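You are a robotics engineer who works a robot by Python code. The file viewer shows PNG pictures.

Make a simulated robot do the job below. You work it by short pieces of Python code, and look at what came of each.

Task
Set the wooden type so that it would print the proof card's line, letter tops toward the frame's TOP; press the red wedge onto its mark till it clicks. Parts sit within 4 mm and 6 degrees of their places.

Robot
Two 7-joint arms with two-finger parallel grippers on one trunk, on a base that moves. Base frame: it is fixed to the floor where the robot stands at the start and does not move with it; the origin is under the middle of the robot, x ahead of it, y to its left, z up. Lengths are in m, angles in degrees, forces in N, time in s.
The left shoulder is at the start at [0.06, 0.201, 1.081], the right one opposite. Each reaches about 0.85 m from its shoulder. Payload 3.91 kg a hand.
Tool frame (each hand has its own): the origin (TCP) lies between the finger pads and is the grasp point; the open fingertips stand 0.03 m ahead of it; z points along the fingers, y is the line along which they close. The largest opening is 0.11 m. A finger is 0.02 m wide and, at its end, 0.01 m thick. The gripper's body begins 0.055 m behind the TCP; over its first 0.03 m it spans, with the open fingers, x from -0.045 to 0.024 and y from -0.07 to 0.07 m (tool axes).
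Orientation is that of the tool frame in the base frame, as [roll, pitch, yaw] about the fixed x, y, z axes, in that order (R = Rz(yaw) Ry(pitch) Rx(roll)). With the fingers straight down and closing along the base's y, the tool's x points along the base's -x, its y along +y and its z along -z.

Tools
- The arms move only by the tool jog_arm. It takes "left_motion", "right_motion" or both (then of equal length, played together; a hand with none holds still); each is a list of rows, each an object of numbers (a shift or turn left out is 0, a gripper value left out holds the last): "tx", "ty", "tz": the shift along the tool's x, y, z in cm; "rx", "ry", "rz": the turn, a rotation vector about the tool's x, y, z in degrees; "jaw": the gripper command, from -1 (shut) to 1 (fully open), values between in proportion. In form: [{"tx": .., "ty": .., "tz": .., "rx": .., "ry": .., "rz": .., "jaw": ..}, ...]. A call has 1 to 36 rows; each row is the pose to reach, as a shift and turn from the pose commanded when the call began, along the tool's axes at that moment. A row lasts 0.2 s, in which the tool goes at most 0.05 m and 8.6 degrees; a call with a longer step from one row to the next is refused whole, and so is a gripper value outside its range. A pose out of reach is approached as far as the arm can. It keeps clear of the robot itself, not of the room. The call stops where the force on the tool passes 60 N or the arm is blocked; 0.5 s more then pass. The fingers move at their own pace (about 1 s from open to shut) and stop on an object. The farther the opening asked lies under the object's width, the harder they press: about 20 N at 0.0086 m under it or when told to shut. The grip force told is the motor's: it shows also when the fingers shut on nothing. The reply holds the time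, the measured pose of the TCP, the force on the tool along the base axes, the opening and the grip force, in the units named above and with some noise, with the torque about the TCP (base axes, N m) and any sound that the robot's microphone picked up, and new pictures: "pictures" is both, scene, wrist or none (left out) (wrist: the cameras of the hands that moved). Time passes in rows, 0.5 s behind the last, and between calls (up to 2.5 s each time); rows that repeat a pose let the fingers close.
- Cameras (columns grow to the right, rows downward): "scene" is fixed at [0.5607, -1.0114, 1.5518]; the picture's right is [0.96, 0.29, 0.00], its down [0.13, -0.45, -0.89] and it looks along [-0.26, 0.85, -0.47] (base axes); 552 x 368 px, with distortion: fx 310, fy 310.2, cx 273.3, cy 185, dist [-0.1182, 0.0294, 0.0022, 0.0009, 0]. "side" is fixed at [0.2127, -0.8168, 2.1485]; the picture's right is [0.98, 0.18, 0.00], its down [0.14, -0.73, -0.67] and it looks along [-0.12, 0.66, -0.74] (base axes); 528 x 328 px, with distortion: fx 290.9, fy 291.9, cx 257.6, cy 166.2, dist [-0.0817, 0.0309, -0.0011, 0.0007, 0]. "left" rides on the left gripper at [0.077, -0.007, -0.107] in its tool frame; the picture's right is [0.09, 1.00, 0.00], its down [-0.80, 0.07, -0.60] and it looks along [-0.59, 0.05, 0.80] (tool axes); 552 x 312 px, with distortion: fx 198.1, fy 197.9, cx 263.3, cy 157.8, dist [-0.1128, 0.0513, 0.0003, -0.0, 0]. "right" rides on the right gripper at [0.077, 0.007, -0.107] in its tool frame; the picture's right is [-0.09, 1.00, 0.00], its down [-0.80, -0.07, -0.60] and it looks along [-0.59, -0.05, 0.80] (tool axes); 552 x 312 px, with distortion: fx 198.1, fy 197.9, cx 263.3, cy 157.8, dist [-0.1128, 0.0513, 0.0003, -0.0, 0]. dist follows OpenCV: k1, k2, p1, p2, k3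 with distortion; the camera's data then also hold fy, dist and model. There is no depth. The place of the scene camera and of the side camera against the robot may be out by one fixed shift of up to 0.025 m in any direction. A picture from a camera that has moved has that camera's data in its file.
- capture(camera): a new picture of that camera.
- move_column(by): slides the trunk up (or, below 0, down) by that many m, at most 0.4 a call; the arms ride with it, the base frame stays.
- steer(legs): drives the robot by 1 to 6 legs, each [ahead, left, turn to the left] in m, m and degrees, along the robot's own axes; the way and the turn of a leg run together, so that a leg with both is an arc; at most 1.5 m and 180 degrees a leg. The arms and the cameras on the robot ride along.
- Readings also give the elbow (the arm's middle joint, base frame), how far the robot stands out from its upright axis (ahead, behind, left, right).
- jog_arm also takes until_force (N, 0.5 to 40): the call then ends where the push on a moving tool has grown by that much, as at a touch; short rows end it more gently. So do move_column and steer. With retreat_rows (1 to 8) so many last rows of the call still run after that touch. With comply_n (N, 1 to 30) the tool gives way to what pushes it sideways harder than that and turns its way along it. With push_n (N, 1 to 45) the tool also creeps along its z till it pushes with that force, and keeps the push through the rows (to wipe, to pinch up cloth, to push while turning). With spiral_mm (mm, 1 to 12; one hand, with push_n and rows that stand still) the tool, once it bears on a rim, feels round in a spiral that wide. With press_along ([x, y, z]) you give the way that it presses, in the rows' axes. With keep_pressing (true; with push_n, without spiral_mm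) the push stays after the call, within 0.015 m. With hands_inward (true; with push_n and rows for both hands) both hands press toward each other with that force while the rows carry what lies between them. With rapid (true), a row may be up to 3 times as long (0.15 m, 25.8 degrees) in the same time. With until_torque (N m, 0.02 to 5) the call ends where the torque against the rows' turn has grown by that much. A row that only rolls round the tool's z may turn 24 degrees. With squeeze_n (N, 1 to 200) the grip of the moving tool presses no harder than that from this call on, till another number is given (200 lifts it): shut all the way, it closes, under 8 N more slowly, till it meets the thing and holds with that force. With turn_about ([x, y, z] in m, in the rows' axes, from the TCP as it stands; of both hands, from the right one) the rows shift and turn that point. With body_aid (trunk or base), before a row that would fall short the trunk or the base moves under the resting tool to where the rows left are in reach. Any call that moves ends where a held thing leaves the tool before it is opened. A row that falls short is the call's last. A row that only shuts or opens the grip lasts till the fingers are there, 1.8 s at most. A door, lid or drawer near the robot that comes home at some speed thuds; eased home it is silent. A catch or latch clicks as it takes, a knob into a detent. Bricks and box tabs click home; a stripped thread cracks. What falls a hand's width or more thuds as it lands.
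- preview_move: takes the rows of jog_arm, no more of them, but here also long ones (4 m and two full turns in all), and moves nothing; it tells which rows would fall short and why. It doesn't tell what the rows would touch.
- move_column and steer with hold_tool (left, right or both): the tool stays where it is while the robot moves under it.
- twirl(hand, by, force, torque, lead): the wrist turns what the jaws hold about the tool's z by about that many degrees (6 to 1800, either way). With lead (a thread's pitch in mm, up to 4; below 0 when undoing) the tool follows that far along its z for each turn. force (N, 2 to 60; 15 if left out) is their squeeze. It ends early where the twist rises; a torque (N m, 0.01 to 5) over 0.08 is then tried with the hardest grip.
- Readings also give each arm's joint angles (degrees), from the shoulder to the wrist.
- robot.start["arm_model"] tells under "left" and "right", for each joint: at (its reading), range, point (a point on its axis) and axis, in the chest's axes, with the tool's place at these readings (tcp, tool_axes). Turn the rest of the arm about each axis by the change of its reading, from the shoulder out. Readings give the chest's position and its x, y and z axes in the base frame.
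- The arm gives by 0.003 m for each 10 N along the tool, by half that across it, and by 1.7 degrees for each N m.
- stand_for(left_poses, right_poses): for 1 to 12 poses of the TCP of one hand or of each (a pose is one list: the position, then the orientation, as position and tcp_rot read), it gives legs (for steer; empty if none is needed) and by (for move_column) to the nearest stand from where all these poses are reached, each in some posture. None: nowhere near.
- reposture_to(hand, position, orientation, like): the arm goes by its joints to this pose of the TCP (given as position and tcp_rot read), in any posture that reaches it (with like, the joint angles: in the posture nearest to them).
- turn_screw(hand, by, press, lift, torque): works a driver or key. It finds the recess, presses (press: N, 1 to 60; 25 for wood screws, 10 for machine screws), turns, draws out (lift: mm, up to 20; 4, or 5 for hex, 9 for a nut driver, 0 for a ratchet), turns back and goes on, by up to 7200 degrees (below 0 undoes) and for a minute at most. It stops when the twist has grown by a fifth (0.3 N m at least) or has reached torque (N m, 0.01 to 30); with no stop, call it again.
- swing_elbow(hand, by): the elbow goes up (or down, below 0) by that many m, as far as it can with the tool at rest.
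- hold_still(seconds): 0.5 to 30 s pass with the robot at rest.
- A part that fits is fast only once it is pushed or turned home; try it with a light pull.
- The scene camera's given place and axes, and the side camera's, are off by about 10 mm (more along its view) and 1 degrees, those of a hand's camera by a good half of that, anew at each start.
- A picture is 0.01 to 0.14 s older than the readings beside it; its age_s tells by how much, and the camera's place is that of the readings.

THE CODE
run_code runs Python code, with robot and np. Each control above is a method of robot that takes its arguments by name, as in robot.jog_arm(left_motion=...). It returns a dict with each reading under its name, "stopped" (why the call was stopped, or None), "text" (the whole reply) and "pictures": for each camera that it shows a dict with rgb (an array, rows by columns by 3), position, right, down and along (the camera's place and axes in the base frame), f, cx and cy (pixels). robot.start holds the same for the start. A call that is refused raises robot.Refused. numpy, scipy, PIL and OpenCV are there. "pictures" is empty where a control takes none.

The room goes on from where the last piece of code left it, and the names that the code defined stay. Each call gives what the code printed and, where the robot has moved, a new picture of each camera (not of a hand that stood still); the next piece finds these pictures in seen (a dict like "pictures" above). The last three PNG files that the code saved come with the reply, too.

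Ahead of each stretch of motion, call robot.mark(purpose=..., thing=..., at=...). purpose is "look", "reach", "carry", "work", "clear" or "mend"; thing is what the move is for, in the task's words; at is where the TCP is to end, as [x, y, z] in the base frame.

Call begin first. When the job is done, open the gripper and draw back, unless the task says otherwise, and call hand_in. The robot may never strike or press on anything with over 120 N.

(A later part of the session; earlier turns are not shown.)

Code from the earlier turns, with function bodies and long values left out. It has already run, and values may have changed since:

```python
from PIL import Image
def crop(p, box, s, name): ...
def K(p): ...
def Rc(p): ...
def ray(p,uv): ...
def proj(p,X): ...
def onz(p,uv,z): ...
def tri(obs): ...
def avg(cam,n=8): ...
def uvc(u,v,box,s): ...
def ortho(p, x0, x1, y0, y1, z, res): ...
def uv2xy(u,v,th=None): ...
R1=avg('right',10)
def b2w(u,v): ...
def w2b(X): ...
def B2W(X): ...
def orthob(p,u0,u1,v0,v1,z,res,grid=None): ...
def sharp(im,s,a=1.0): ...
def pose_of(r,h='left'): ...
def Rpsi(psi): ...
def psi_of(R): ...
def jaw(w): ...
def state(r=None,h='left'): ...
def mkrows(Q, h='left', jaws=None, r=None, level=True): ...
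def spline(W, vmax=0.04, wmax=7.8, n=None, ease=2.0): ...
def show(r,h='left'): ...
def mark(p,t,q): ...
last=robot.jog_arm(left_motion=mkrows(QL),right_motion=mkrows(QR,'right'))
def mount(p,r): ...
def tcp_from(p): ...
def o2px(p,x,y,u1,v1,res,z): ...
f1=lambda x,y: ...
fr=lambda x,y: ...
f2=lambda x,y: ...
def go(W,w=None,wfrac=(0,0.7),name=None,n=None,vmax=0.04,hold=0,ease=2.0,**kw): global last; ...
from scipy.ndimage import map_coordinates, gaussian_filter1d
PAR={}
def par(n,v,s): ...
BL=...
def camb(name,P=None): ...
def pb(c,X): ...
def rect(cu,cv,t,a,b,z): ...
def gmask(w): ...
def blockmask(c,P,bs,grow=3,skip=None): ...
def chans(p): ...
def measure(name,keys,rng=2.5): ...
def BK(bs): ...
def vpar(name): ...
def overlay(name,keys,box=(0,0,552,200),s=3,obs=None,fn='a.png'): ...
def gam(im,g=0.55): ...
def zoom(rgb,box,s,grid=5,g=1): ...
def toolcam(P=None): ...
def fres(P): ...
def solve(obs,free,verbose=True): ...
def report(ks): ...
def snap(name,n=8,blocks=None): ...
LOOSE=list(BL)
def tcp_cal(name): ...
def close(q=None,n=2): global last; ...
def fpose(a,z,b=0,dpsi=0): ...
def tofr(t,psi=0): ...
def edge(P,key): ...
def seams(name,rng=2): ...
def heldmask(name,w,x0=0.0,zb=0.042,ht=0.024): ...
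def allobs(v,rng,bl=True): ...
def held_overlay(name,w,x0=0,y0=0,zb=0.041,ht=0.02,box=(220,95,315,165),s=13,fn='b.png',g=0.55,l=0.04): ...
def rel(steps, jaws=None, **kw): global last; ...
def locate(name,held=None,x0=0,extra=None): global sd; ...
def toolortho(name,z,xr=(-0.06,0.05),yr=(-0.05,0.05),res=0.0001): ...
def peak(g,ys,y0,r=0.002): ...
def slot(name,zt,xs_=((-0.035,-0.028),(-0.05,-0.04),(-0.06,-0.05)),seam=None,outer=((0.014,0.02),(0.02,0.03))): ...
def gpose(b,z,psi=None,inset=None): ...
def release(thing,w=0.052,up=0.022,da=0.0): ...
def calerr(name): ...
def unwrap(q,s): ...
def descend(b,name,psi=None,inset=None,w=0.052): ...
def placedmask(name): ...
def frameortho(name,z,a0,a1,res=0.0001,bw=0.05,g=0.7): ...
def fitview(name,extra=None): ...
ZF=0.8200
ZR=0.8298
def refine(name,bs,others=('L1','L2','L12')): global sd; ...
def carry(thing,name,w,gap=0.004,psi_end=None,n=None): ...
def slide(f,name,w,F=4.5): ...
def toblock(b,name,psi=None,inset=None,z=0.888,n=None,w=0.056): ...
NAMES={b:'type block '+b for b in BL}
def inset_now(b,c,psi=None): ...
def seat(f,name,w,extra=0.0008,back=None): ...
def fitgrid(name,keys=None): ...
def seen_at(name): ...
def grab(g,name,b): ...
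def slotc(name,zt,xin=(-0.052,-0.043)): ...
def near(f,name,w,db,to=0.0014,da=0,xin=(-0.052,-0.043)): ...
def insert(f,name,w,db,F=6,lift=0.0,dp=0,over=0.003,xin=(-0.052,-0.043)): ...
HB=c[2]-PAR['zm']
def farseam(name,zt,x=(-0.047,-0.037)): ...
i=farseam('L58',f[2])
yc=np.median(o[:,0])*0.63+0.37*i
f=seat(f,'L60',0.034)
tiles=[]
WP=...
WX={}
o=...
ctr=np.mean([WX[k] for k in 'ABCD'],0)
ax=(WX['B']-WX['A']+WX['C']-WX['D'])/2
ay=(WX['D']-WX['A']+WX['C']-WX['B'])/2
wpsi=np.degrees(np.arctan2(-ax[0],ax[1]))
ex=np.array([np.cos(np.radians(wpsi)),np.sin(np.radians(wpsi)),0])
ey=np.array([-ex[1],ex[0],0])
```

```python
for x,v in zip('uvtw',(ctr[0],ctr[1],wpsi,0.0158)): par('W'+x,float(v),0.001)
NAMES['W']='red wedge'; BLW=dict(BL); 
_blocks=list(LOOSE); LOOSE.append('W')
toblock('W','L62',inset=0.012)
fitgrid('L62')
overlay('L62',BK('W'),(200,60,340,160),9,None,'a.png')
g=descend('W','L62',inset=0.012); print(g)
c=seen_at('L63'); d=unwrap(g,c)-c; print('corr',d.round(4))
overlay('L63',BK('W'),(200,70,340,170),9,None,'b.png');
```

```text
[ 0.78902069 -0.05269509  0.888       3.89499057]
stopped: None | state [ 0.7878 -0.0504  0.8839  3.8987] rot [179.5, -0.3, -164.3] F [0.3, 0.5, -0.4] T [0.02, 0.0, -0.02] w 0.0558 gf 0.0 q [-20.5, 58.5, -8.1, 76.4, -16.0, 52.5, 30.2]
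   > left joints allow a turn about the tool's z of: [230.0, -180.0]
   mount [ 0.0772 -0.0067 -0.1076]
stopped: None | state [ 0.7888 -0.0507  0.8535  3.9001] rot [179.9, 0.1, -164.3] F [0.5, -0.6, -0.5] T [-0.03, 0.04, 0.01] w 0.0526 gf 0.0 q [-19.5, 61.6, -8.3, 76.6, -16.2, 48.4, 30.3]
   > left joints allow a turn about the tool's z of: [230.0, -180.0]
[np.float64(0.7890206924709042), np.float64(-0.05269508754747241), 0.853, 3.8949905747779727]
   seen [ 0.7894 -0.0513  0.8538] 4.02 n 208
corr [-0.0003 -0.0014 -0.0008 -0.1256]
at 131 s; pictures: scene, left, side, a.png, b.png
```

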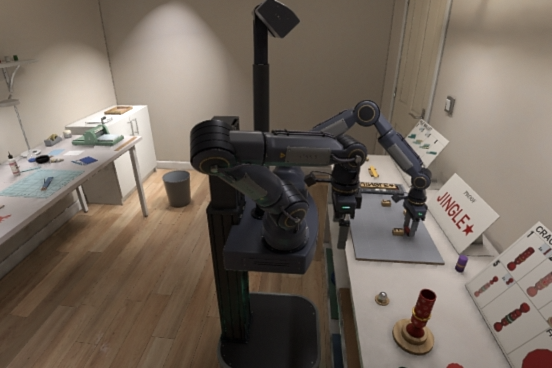

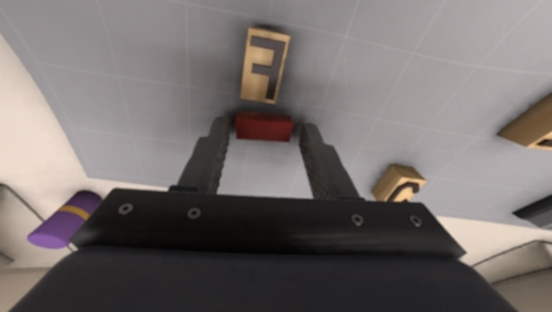

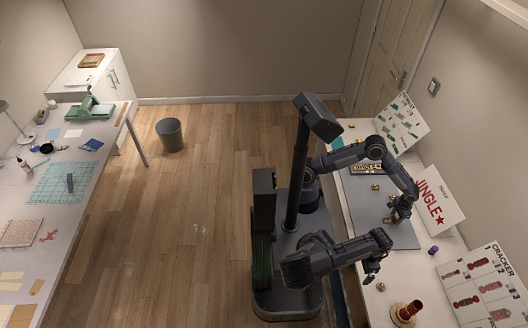

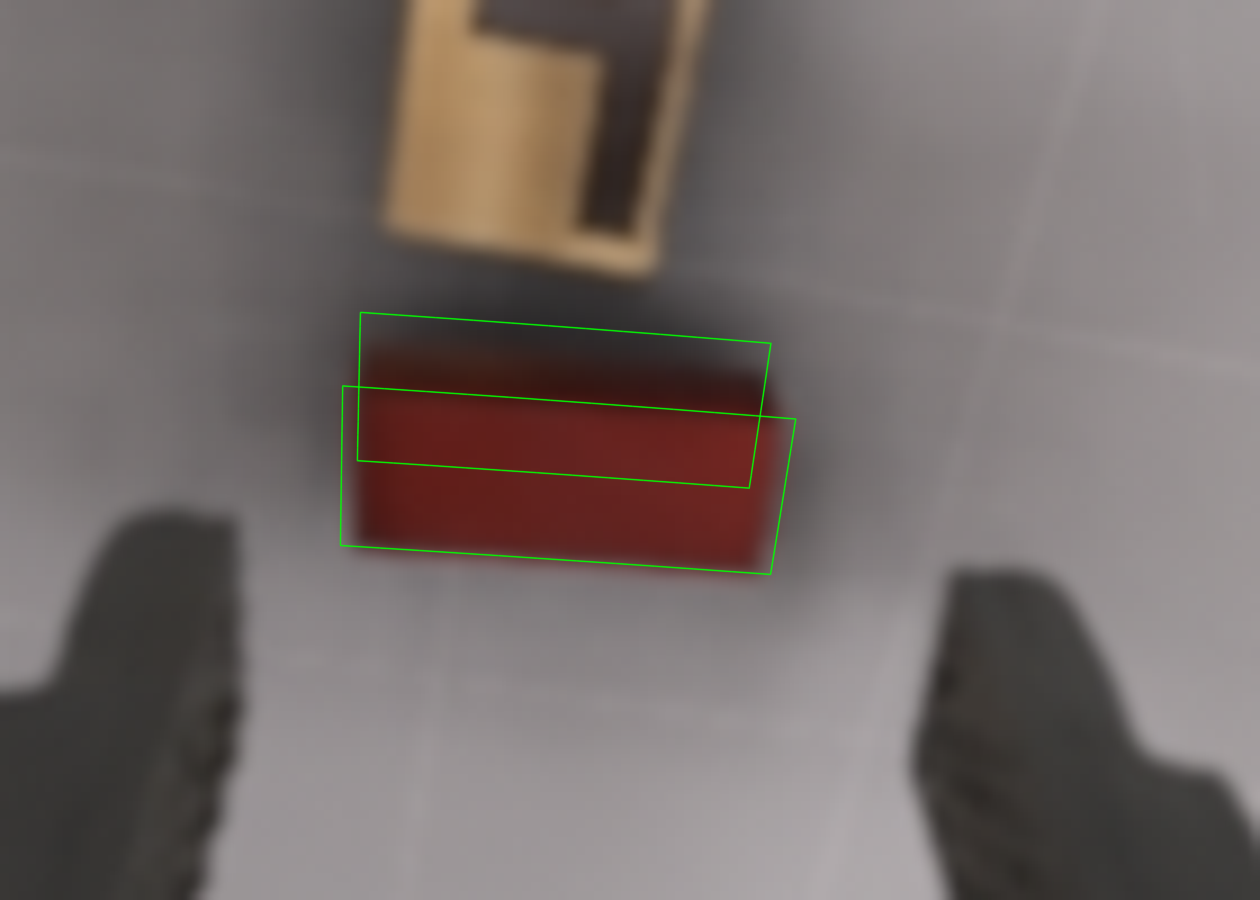

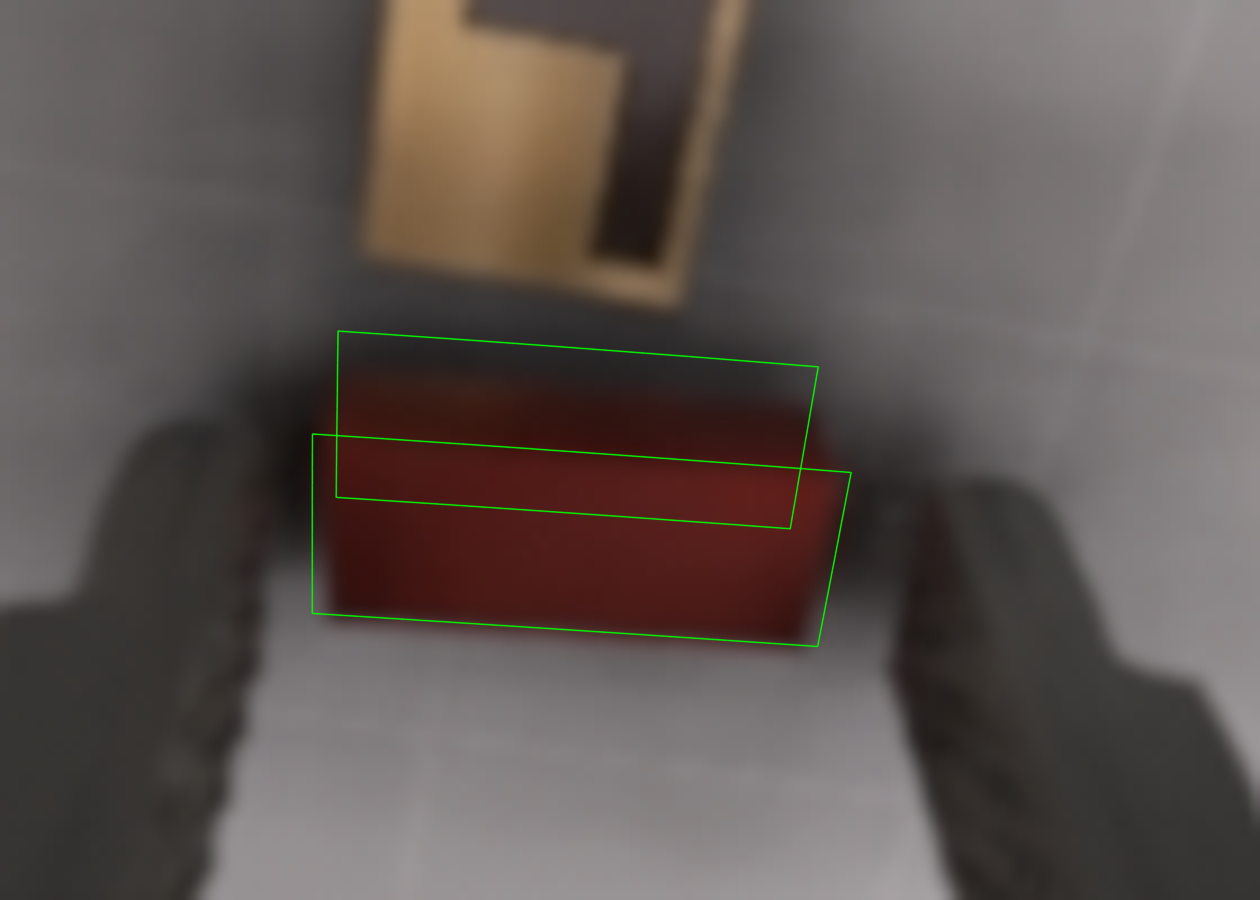

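```python
PAR['Wu']+=0.0004
close(state()+np.array([0.0002,-0.0012,-0.0008,-0.12]),n=1)
LOOSE.remove('W'); c=seen_at('L64'); HB=c[2]-PAR['zm']; XN=inset_now('W',c); print('XN',XN,'HB',HB)
held_overlay('L64',0.0158,XN-0.0079,0.0003,zb=HB,fn='b.png',l=0.038)
if 0.036<last['left_grip_width']<0.040:
    AW=0.1812
    s=state(); h=np.array(fpose(AW+XN-0.0079+0.001,0.8445+HB+0.003,b=0.0005))
    mark('carry','red wedge',fpose(AW+XN-0.0079,ZF+HB))
    p1=s.copy(); p1[2]=0.888; p1[:2]+=0.02*(h[:2]-s[:2])
    p2=s+(h-s)*0.22; p2[2]=0.912
    p3=s+(h-s)*0.93; p3[2]=0.914; p3[3]=h[3]
    go([p1,p2,p3,h],vmax=0.04,ease=2.5)
    f=locate('L65',0.016,XN-0.008,placedmask); o,i,im=slotc('L65',f[2])
    print('wedge centre a',f[0]-(XN-0.0079),'bottom z',f[2]-HB)
    Image.fromarray(gam(np.clip(im,0,255),0.6)).save('a.png')
```

```text
stopped: None | state [ 0.7889 -0.054   0.8526  3.7   ] rot [-179.9, 0.0, -164.5] F [0.0, 0.4, 0.0] T [-0.02, 0.04, -0.01] w 0.0383 gf 19.8 q [-19.5, 61.8, -8.1, 76.2, -16.1, 48.7, 30.0]
   > left joints allow a turn about the tool's z of: [230.0, -180.0]
   seen [ 0.7897 -0.0536  0.8539] 3.77 n 211
XN 0.012249597691982946 HB 0.043509930618665815
stopped: None | state [ 0.8386  0.3094  0.8913 -1.5002] rot [-179.8, 0.1, -169.7] F [1.0, -0.2, -0.7] T [-0.02, 0.03, -0.02] w 0.0383 gf 19.8 q [17.6, 56.4, -6.1, 52.2, -14.9, 65.1, -17.0]
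   > left joints allow a turn about the tool's z of: [170.0, -210.0]
   seen at [0.1869 0.002  0.8912 0.0524] n 70 tilt [ 0.05 -0.01 -0.  ]
   slot outer [[-0.75, 79.5], [-0.75, 79.5], [-0.8, 79.8]] inner -1.8 39.0
wedge centre a 0.18254664802818316 bottom z 0.8476443599728166
at 136 s; pictures: scene, left, side, b.png, a.png
```

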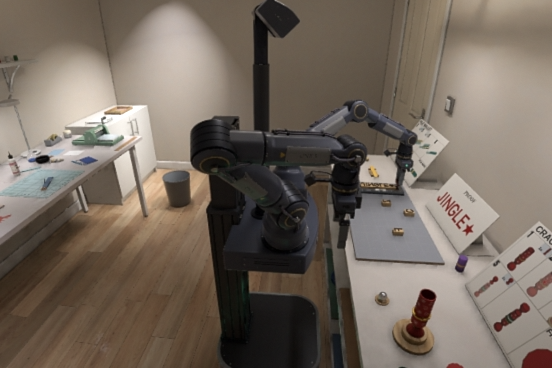

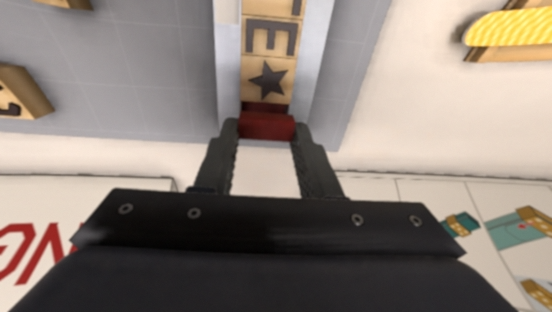

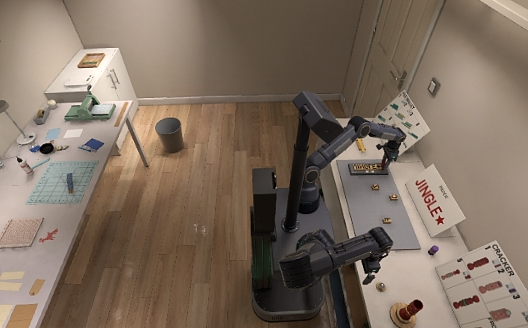

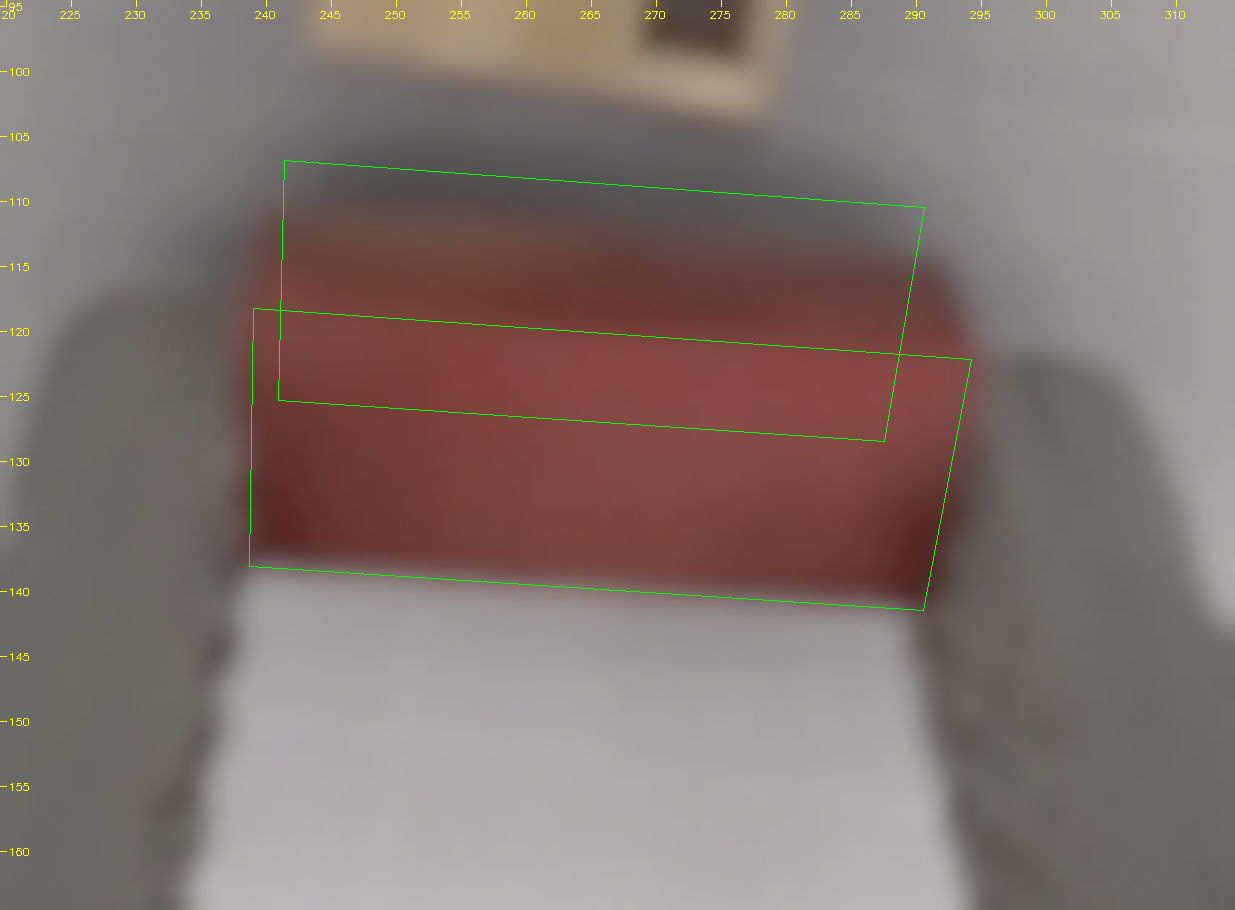

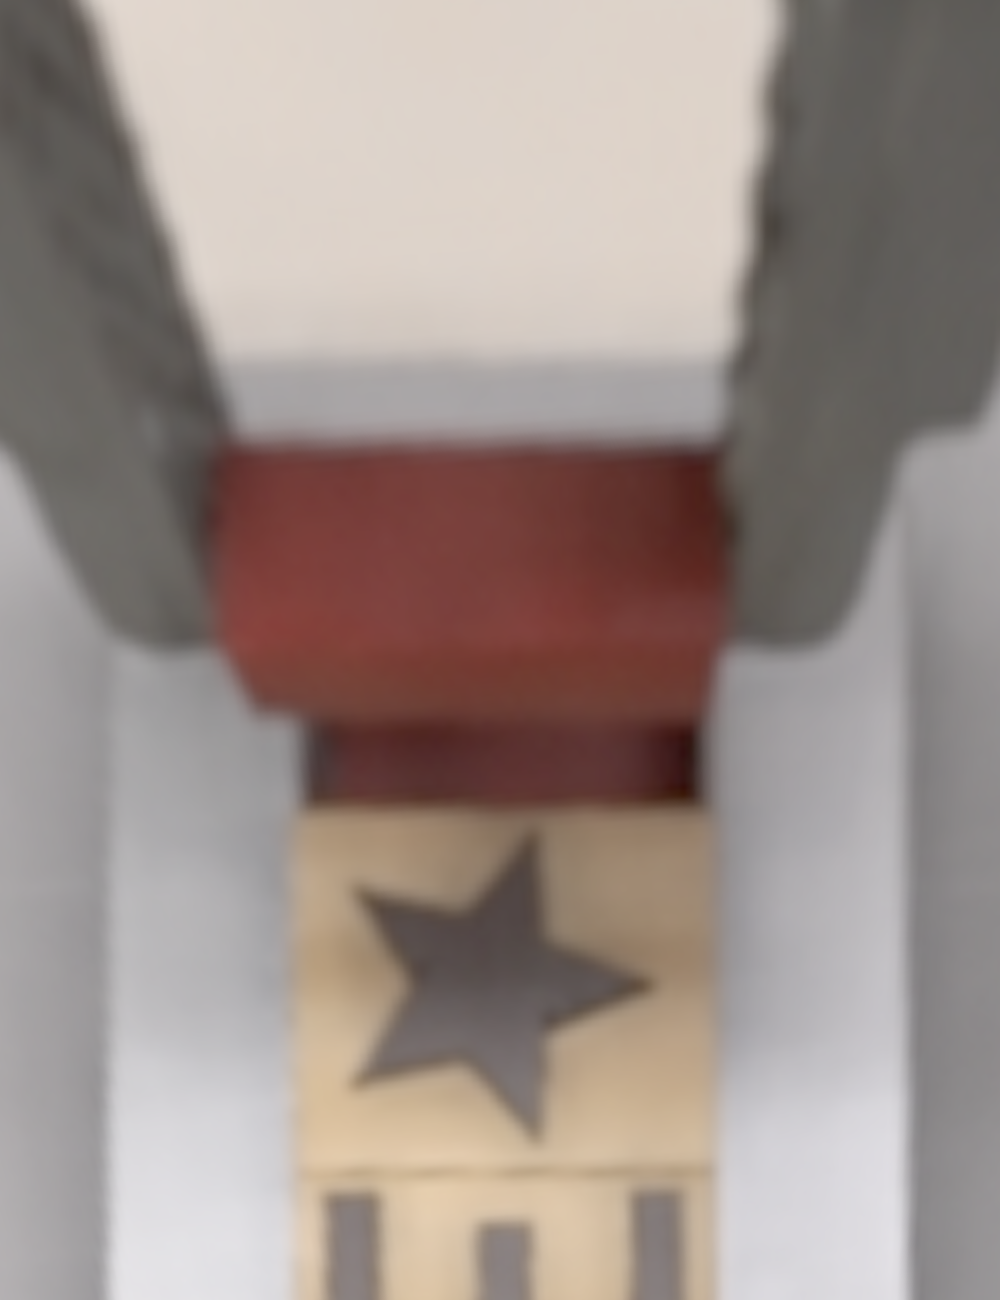

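```python
dz=ZR+HB+0.0015-f[2]
rel([(-0.0005,-0.0002,dz*k,0) if k<0.3 else (-0.001,-0.0002,dz*k,0) for k in(0.22,0.5,0.78,1.0)],until_force=5)
f=locate('L66',0.016,XN-0.008,placedmask); o,i,im=slotc('L66',f[2])
print('wedge centre a',f[0]-(XN-0.0079),'above rim',f[2]-HB-ZR)
Image.fromarray(gam(np.clip(im,0,255),0.6)).save('a.png')
Image.fromarray(frameortho('L66',0.841,0.10,0.22,bw=0.03)).save('b.png')
```

```text
stopped: None | state [ 0.8379  0.3096  0.8741 -1.5   ] rot [-179.9, 0.0, -169.7] F [-0.2, -0.9, 0.4] T [-0.04, 0.03, 0.0] w 0.0383 gf 19.3 q [18.1, 57.8, -6.2, 52.3, -14.9, 63.4, -17.0]
   > left joints allow a turn about the tool's z of: [170.0, -210.0]
   frame coords [0.186  0.0015 0.8741 0.0089]
   seen at [0.187  0.0017 0.8744 0.0664] n 78 tilt [ 0.07  0.12 -0.  ]
   slot outer [[-0.45, 79.1], [-0.45, 79.3], [-0.4, 79.6]] inner 1.05 44.1
wedge centre a 0.182656146410712 above rim 0.0010518503315075645
at 138 s; pictures: scene, left, side, a.png, b.png
```

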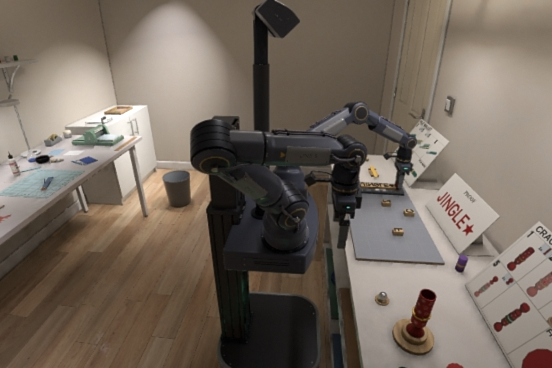

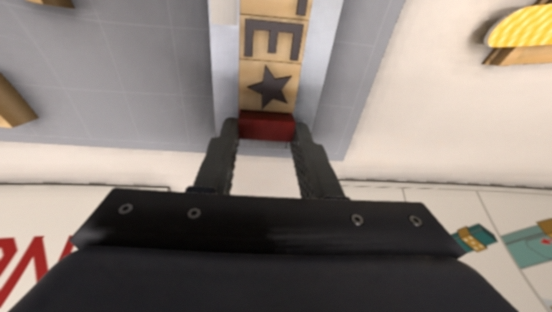

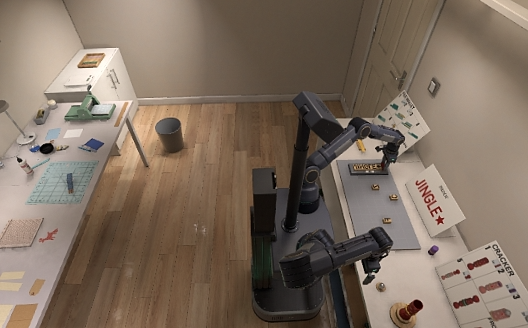

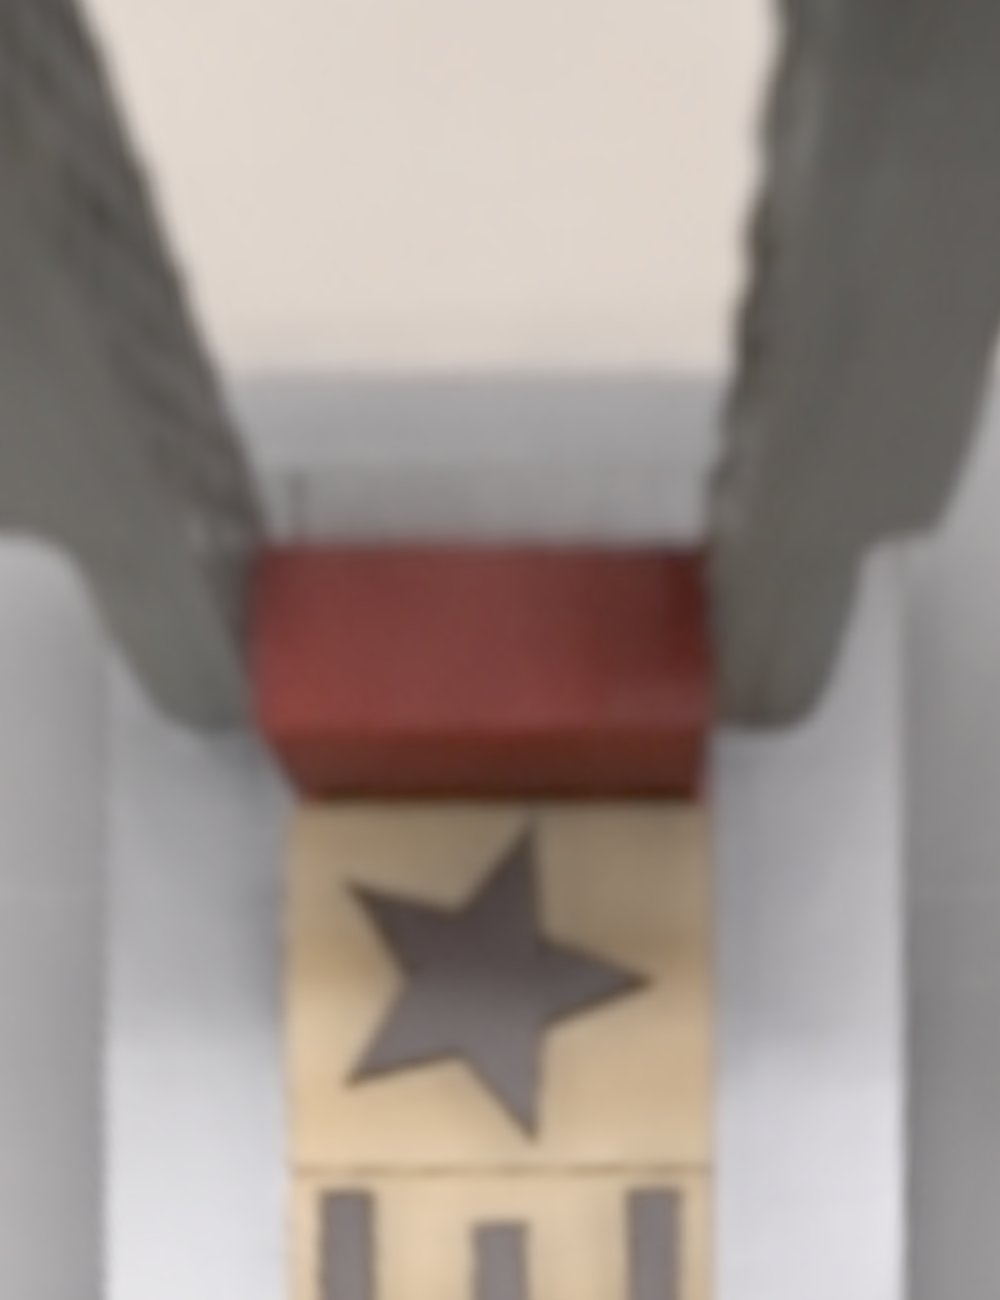

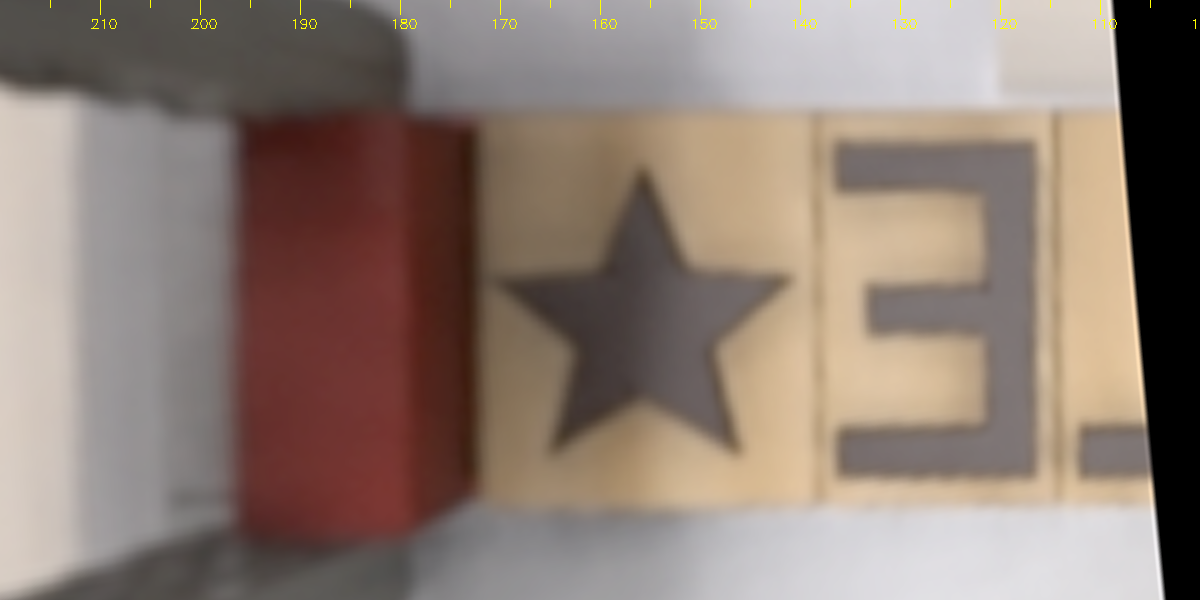

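```python
mark('work','red wedge',fpose(AW+XN-0.0079,ZF+HB))
rel([(-0.0006,-0.0005,-0.001,0),(-0.0009,-0.0005,-0.004,0),(-0.001,-0.0005,-0.007,0),(-0.001,-0.0005,-0.0095,0),(-0.001,-0.0005,-0.0115,0),(-0.001,-0.0005,-0.013,0)],until_force=10)
print(last['text'])
f=locate('L67',0.016,XN-0.008,placedmask); o,i,im=slotc('L67',f[2])
print('wedge centre a',f[0]-(XN-0.0079),'above floor',f[2]-HB-ZF)
Image.fromarray(gam(np.clip(im,0,255),0.6)).save('a.png')
held_overlay('L67',0.0158,XN-0.0079,0.0003,zb=HB,fn='b.png',l=0.038)
```

```text
stopped: None | state [ 0.8373  0.3086  0.864  -1.5   ] rot [-179.9, 0.0, -169.7] F [-0.6, -0.7, 3.6] T [-0.01, -0.03, 0.01] w 0.0383 gf 19.8 q [18.4, 58.6, -6.2, 53.0, -14.9, 61.9, -16.8]
   > left joints allow a turn about the tool's z of: [170.0, -210.0]
   frame coords [1.854e-01 5.000e-04 8.640e-01 8.900e-03]
t: 139.1
left_position: [0.7565, 0.4733, 0.864]
left_tcp_rot: [-179.9, 0.0, -169.7]
left_force: [-0.6, -0.7, 3.6]
left_wrist_torque: [-0.01, -0.03, 0.01]
left_grip_width: 0.0383
left_grip_force: 19.8
left_joint angles: [18.4, 58.6, -6.2, 53.0, -14.9, 61.9, -16.8]
left_elbow: [0.5122, 0.3457, 1.2183]
right_position: [0.5227, -0.3008, 1.0775]
right_tcp_rot: [-180.0, -0.1, -167.8]
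right_force: [0.3, 0.1, 0.0]
right_wrist_torque: [-0.01, 0.05, -0.01]
right_grip_width: 0.11
right_grip_force: 0.0
right_joint angles: [-33.9, -30.7, -24.0, 131.9, -31.8, 82.8, 19.3]
right_elbow: [0.2574, -0.4614, 1.3202]
left joints allow a turn about the tool's z of: [170.0, -210.0]
trunk travel left (down, up): [-0.526, 0.064]
robot x, y, heading: [0.2544, -0.0603, 12.1]
stands out: [0.649, 0.287, 0.475, 0.467]
chest position: [0.2579, -0.0615, 1.0824]
chest axes: [[0.978, 0.2086, -0.0013], [-0.2086, 0.978, 0.0001], [0.0013, 0.0002, 1.0]]
   seen at [1.853e-01 5.000e-04 8.635e-01 8.080e-02] n 84 tilt [ 0.1   0.08 -0.  ]
   slot outer [[0.7, 78.8], [0.75, 79.1], [0.85, 79.5]] inner -2.65 36.5
wedge centre a 0.18098510960139716 above floor -1.122643144901847e-05
at 139 s; pictures: scene, left, side, a.png, b.png
```

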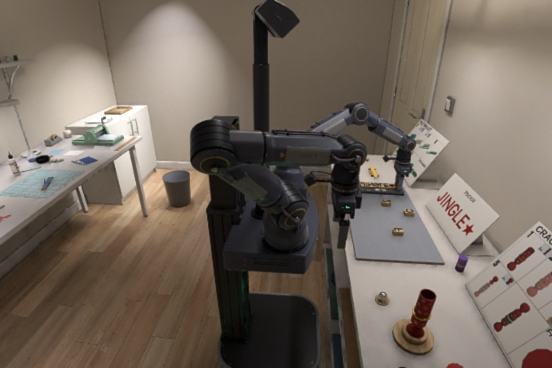

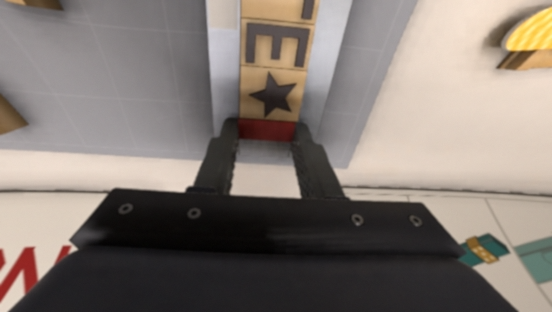

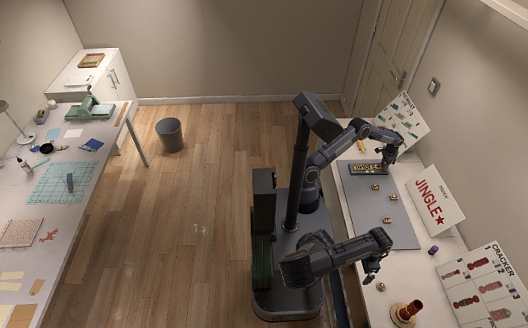

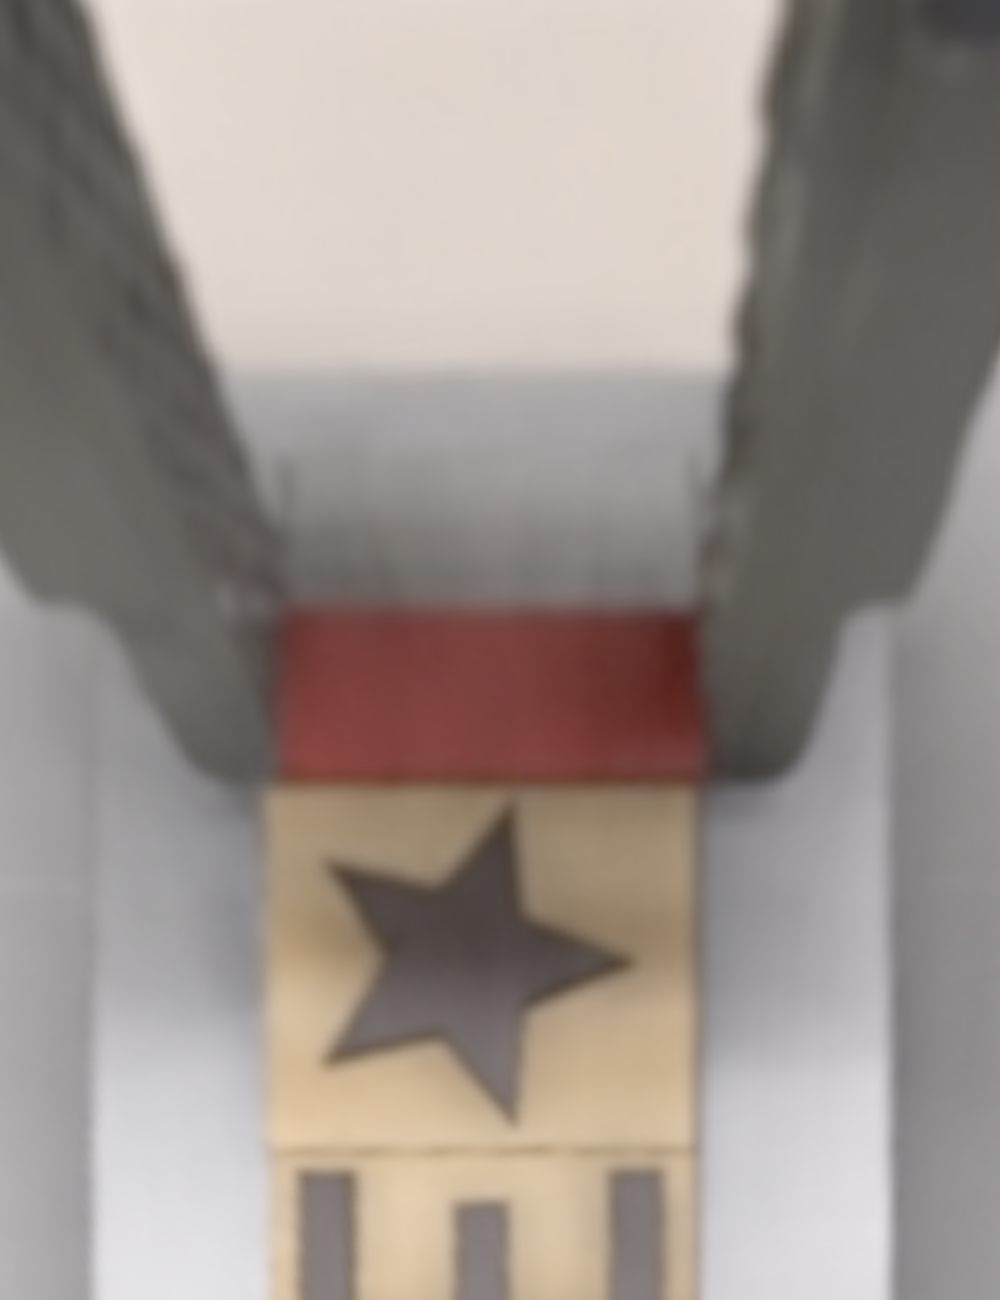

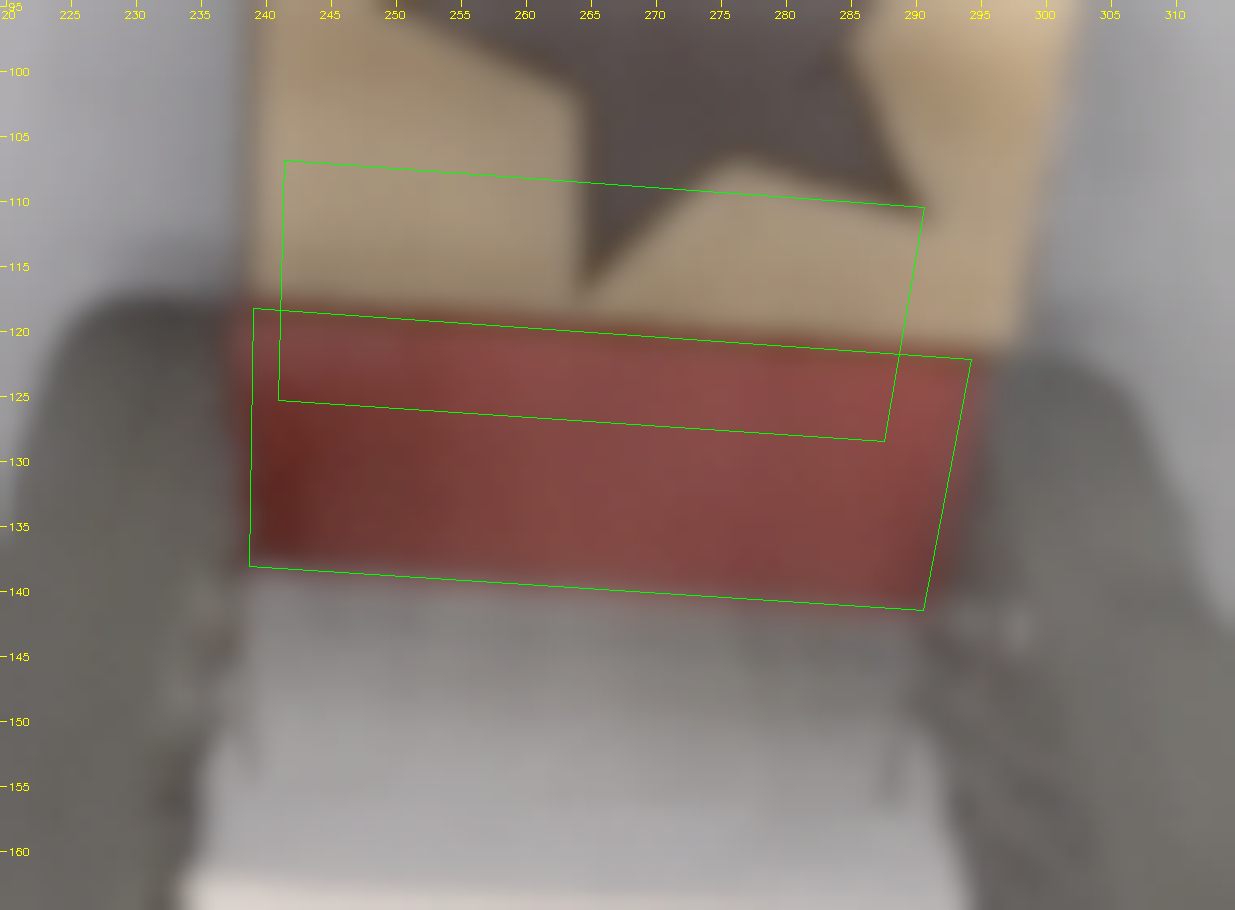

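```python
rel([(0,0.0003,-0.0015,0),(0,0.0003,-0.003,0),(0,0.0003,-0.0045,0),(0,0.0003,-0.006,0),(0,0.0003,-0.006,0)],until_force=22)
print({k:v for k,v in last.items() if 'sound' in k.lower() or 'hear' in k.lower()}, [k for k in last])
f=locate('L68',0.016,XN-0.008,placedmask)
print('wedge centre a',f[0]-(XN-0.0079),'above floor',f[2]-HB-ZF)
held_overlay('L68',0.0158,XN-0.0079,0.0003,zb=HB,fn='b.png',l=0.038)
```

```text
stopped: None | state [ 0.8399  0.3084  0.8622 -1.5002] rot [-179.9, 0.2, -169.7] F [3.5, 2.7, 12.6] T [-0.08, 0.16, 0.0] w 0.0383 gf 20.1 q [18.5, 59.1, -6.2, 52.1, -14.9, 62.1, -16.9]
   > left joints allow a turn about the tool's z of: [170.0, -210.0]
   > heard: snap
   frame coords [1.880e-01 3.000e-04 8.622e-01 8.700e-03]
{'heard': 'snap'} ['stopped', 'text', 't', 'left_position', 'left_tcp_rot', 'left_force', 'left_wrist_torque', 'left_grip_width', 'left_grip_force', 'left_joint angles', 'left_elbow', 'right_position', 'right_tcp_rot', 'right_force', 'right_wrist_torque', 'right_grip_width', 'right_grip_force', 'right_joint angles', 'right_elbow', "left joints allow a turn about the tool's z of", 'trunk travel left (down, up)', 'robot x, y, heading', 'stands out', 'chest position', 'chest axes', 'heard', 'pictures']
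   seen at [0.1876 0.0012 0.8624 0.1148] n 84 tilt [ 0.05 -0.05 -0.  ]
wedge centre a 0.183264216955972 above floor -0.0010769941569268582
at 140 s; pictures: scene, side, b.png
```

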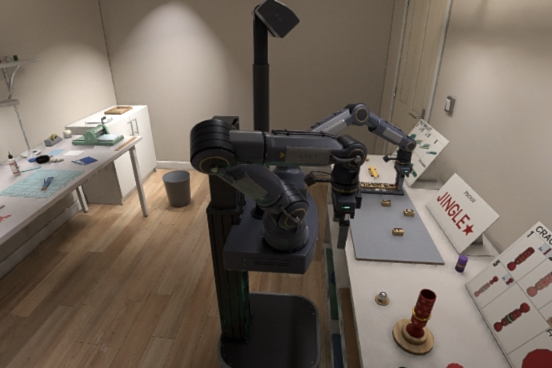

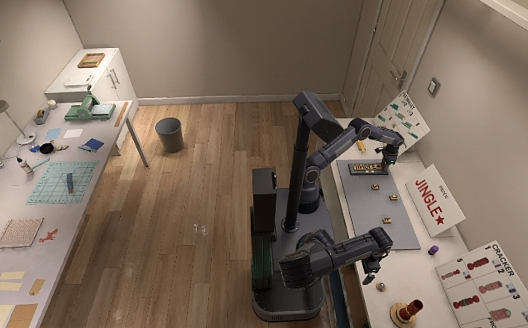

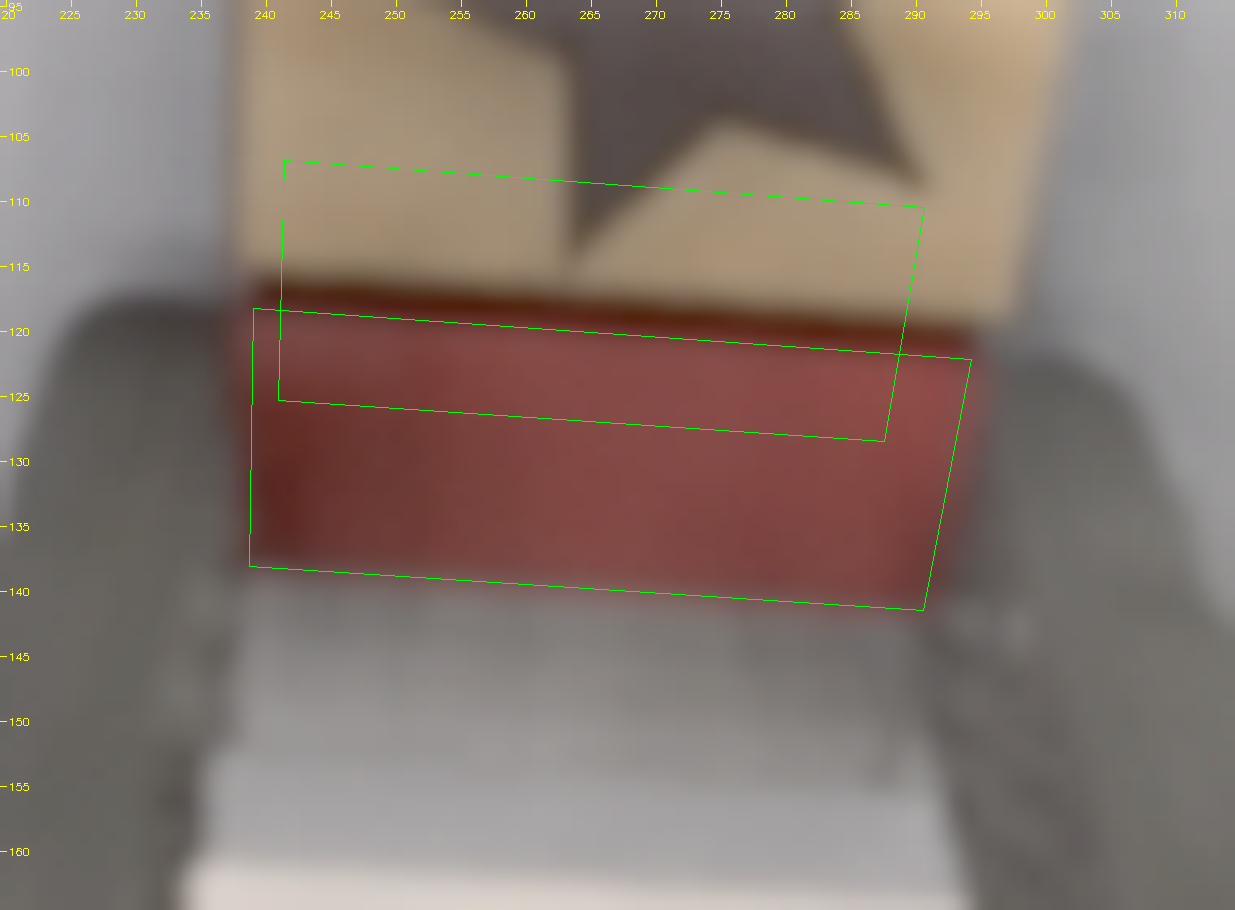

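```python
rel([(0.0007,0.0003,0.003,0),(0.0014,0.0006,0.0062,0),(0.0014,0.0006,0.0062,0),(0.0014,0.0006,0.0062,0)])
Fz=last['left_force'][2]
up=float(np.clip((Fz+3.0)*0.00048,0.0005,0.003)); print('up',up)
if Fz>-2:
    rel([(0,0,up,0),(0,0,up,0),(0,0,up,0)])
f=locate('L69',0.016,XN-0.008,placedmask)
print('wedge centre a',f[0]-(XN-0.0079),'above floor',f[2]-HB-ZF, last.get('heard'))
held_overlay('L69',0.0158,XN-0.0079,0.0003,zb=HB,fn='b.png',l=0.038)
```

```text
stopped: None | state [ 0.8399  0.3085  0.8622 -1.4   ] rot [-179.7, 0.0, -169.6] F [2.8, 0.9, 1.0] T [-0.02, 0.06, 0.04] w 0.0383 gf 19.7 q [18.4, 59.0, -6.2, 52.2, -14.9, 62.3, -16.9]
   > left joints allow a turn about the tool's z of: [170.0, -210.0]
   frame coords [1.881e-01 4.000e-04 8.622e-01 1.089e-01]
up 0.00192
stopped: None | state [ 0.8393  0.3087  0.8636 -1.6002] rot [-179.8, 0.1, -169.8] F [0.3, 0.1, 0.5] T [-0.03, -0.01, -0.01] w 0.0383 gf 19.8 q [18.4, 58.8, -6.2, 52.2, -14.9, 62.5, -17.0]
   > left joints allow a turn about the tool's z of: [170.0, -210.0]
   > heard: pop
   frame coords [ 1.874e-01  7.000e-04  8.636e-01 -9.130e-02]
   seen at [0.1873 0.0015 0.8648 0.0786] n 83 tilt [ 0.09  0.07 -0.  ]
wedge centre a 0.18297045836405113 above floor 0.0012663252726518026 pop
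at 142 s; pictures: scene, side, b.png
```

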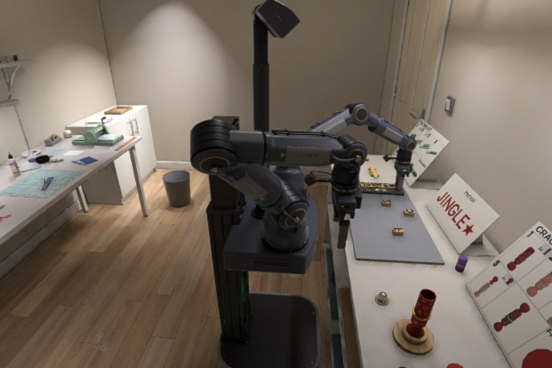

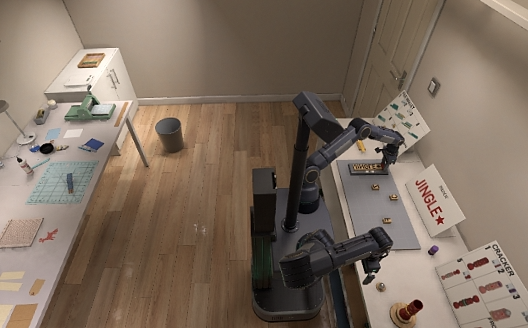

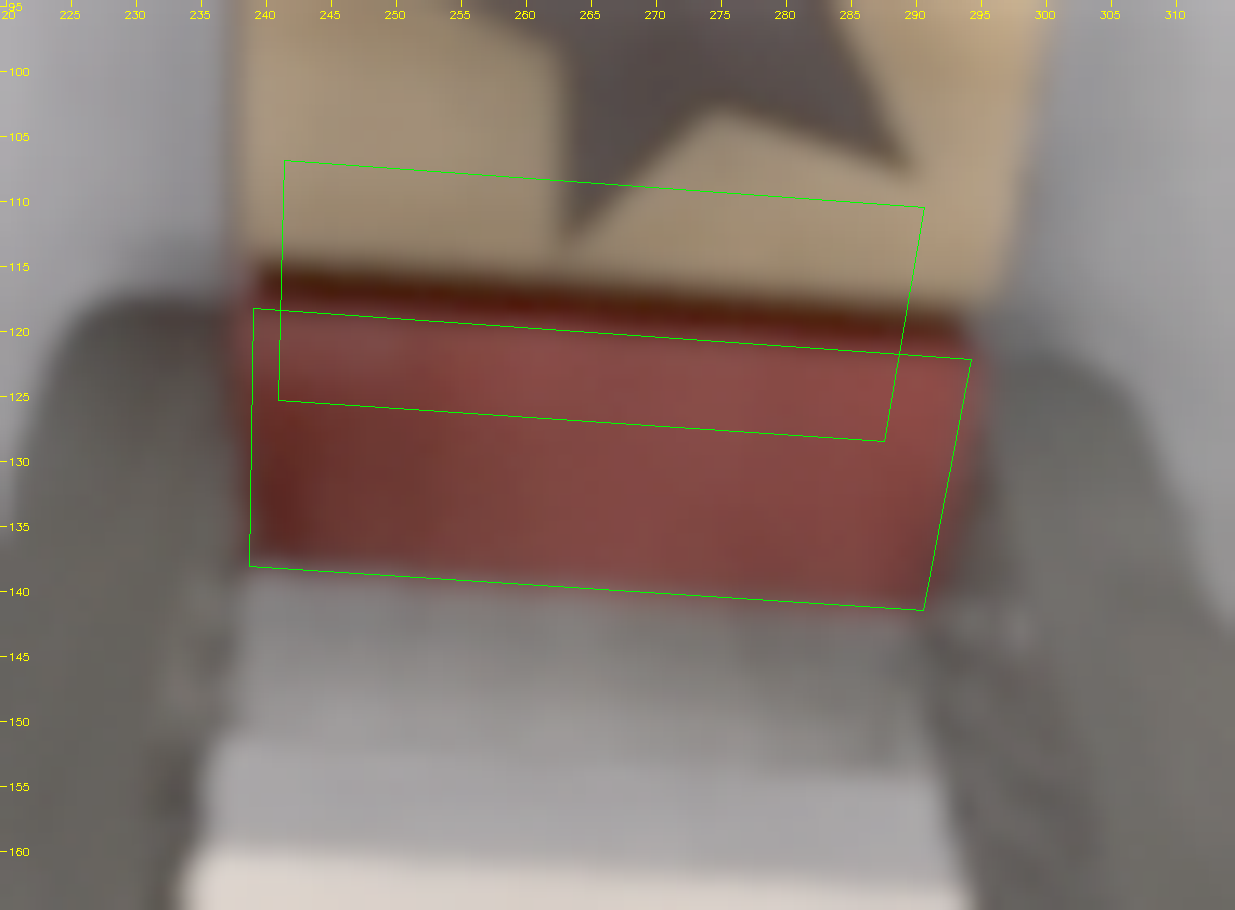

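```python
mark('mend','red wedge',fpose(0.1874,0.876))
rel([(-0.0002,0,0.003,0),(-0.0004,0,0.008,0),(-0.0004,0,0.0115,0)])
f=locate('L70',0.016,XN-0.008,placedmask); o,i,im=slotc('L70',f[2]); o67=slotc('L68',0.8624)[0]
print('wedge centre a',f[0]-(XN-0.0079),'above rim',f[2]-HB-ZR)
Image.fromarray(frameortho('L70',0.841,0.10,0.22,bw=0.03)).save('b.png')
```

```text
stopped: None | state [ 0.8392  0.3096  0.875  -1.6002] rot [-179.8, 0.1, -169.8] F [-0.4, -0.4, 0.7] T [-0.01, -0.01, -0.03] w 0.0383 gf 19.3 q [18.1, 57.6, -6.2, 52.6, -14.8, 63.4, -17.0]
   > left joints allow a turn about the tool's z of: [170.0, -210.0]
   frame coords [ 0.1873  0.0016  0.875  -0.0913]
   seen at [0.1859 0.0015 0.8755 0.0348] n 76 tilt [0.01 0.09 0.  ]
   slot outer [[-0.25, 79.3], [-0.2, 79.4], [-0.15, 79.7]] inner 1.8 45.6
   slot outer [[-0.05, 78.9], [-0.0, 79.0], [0.1, 79.4]] inner 0.55 43.1
wedge centre a 0.18153523370405766 above rim 0.0021882262488039927
at 143 s; pictures: scene, left, side, b.png
```

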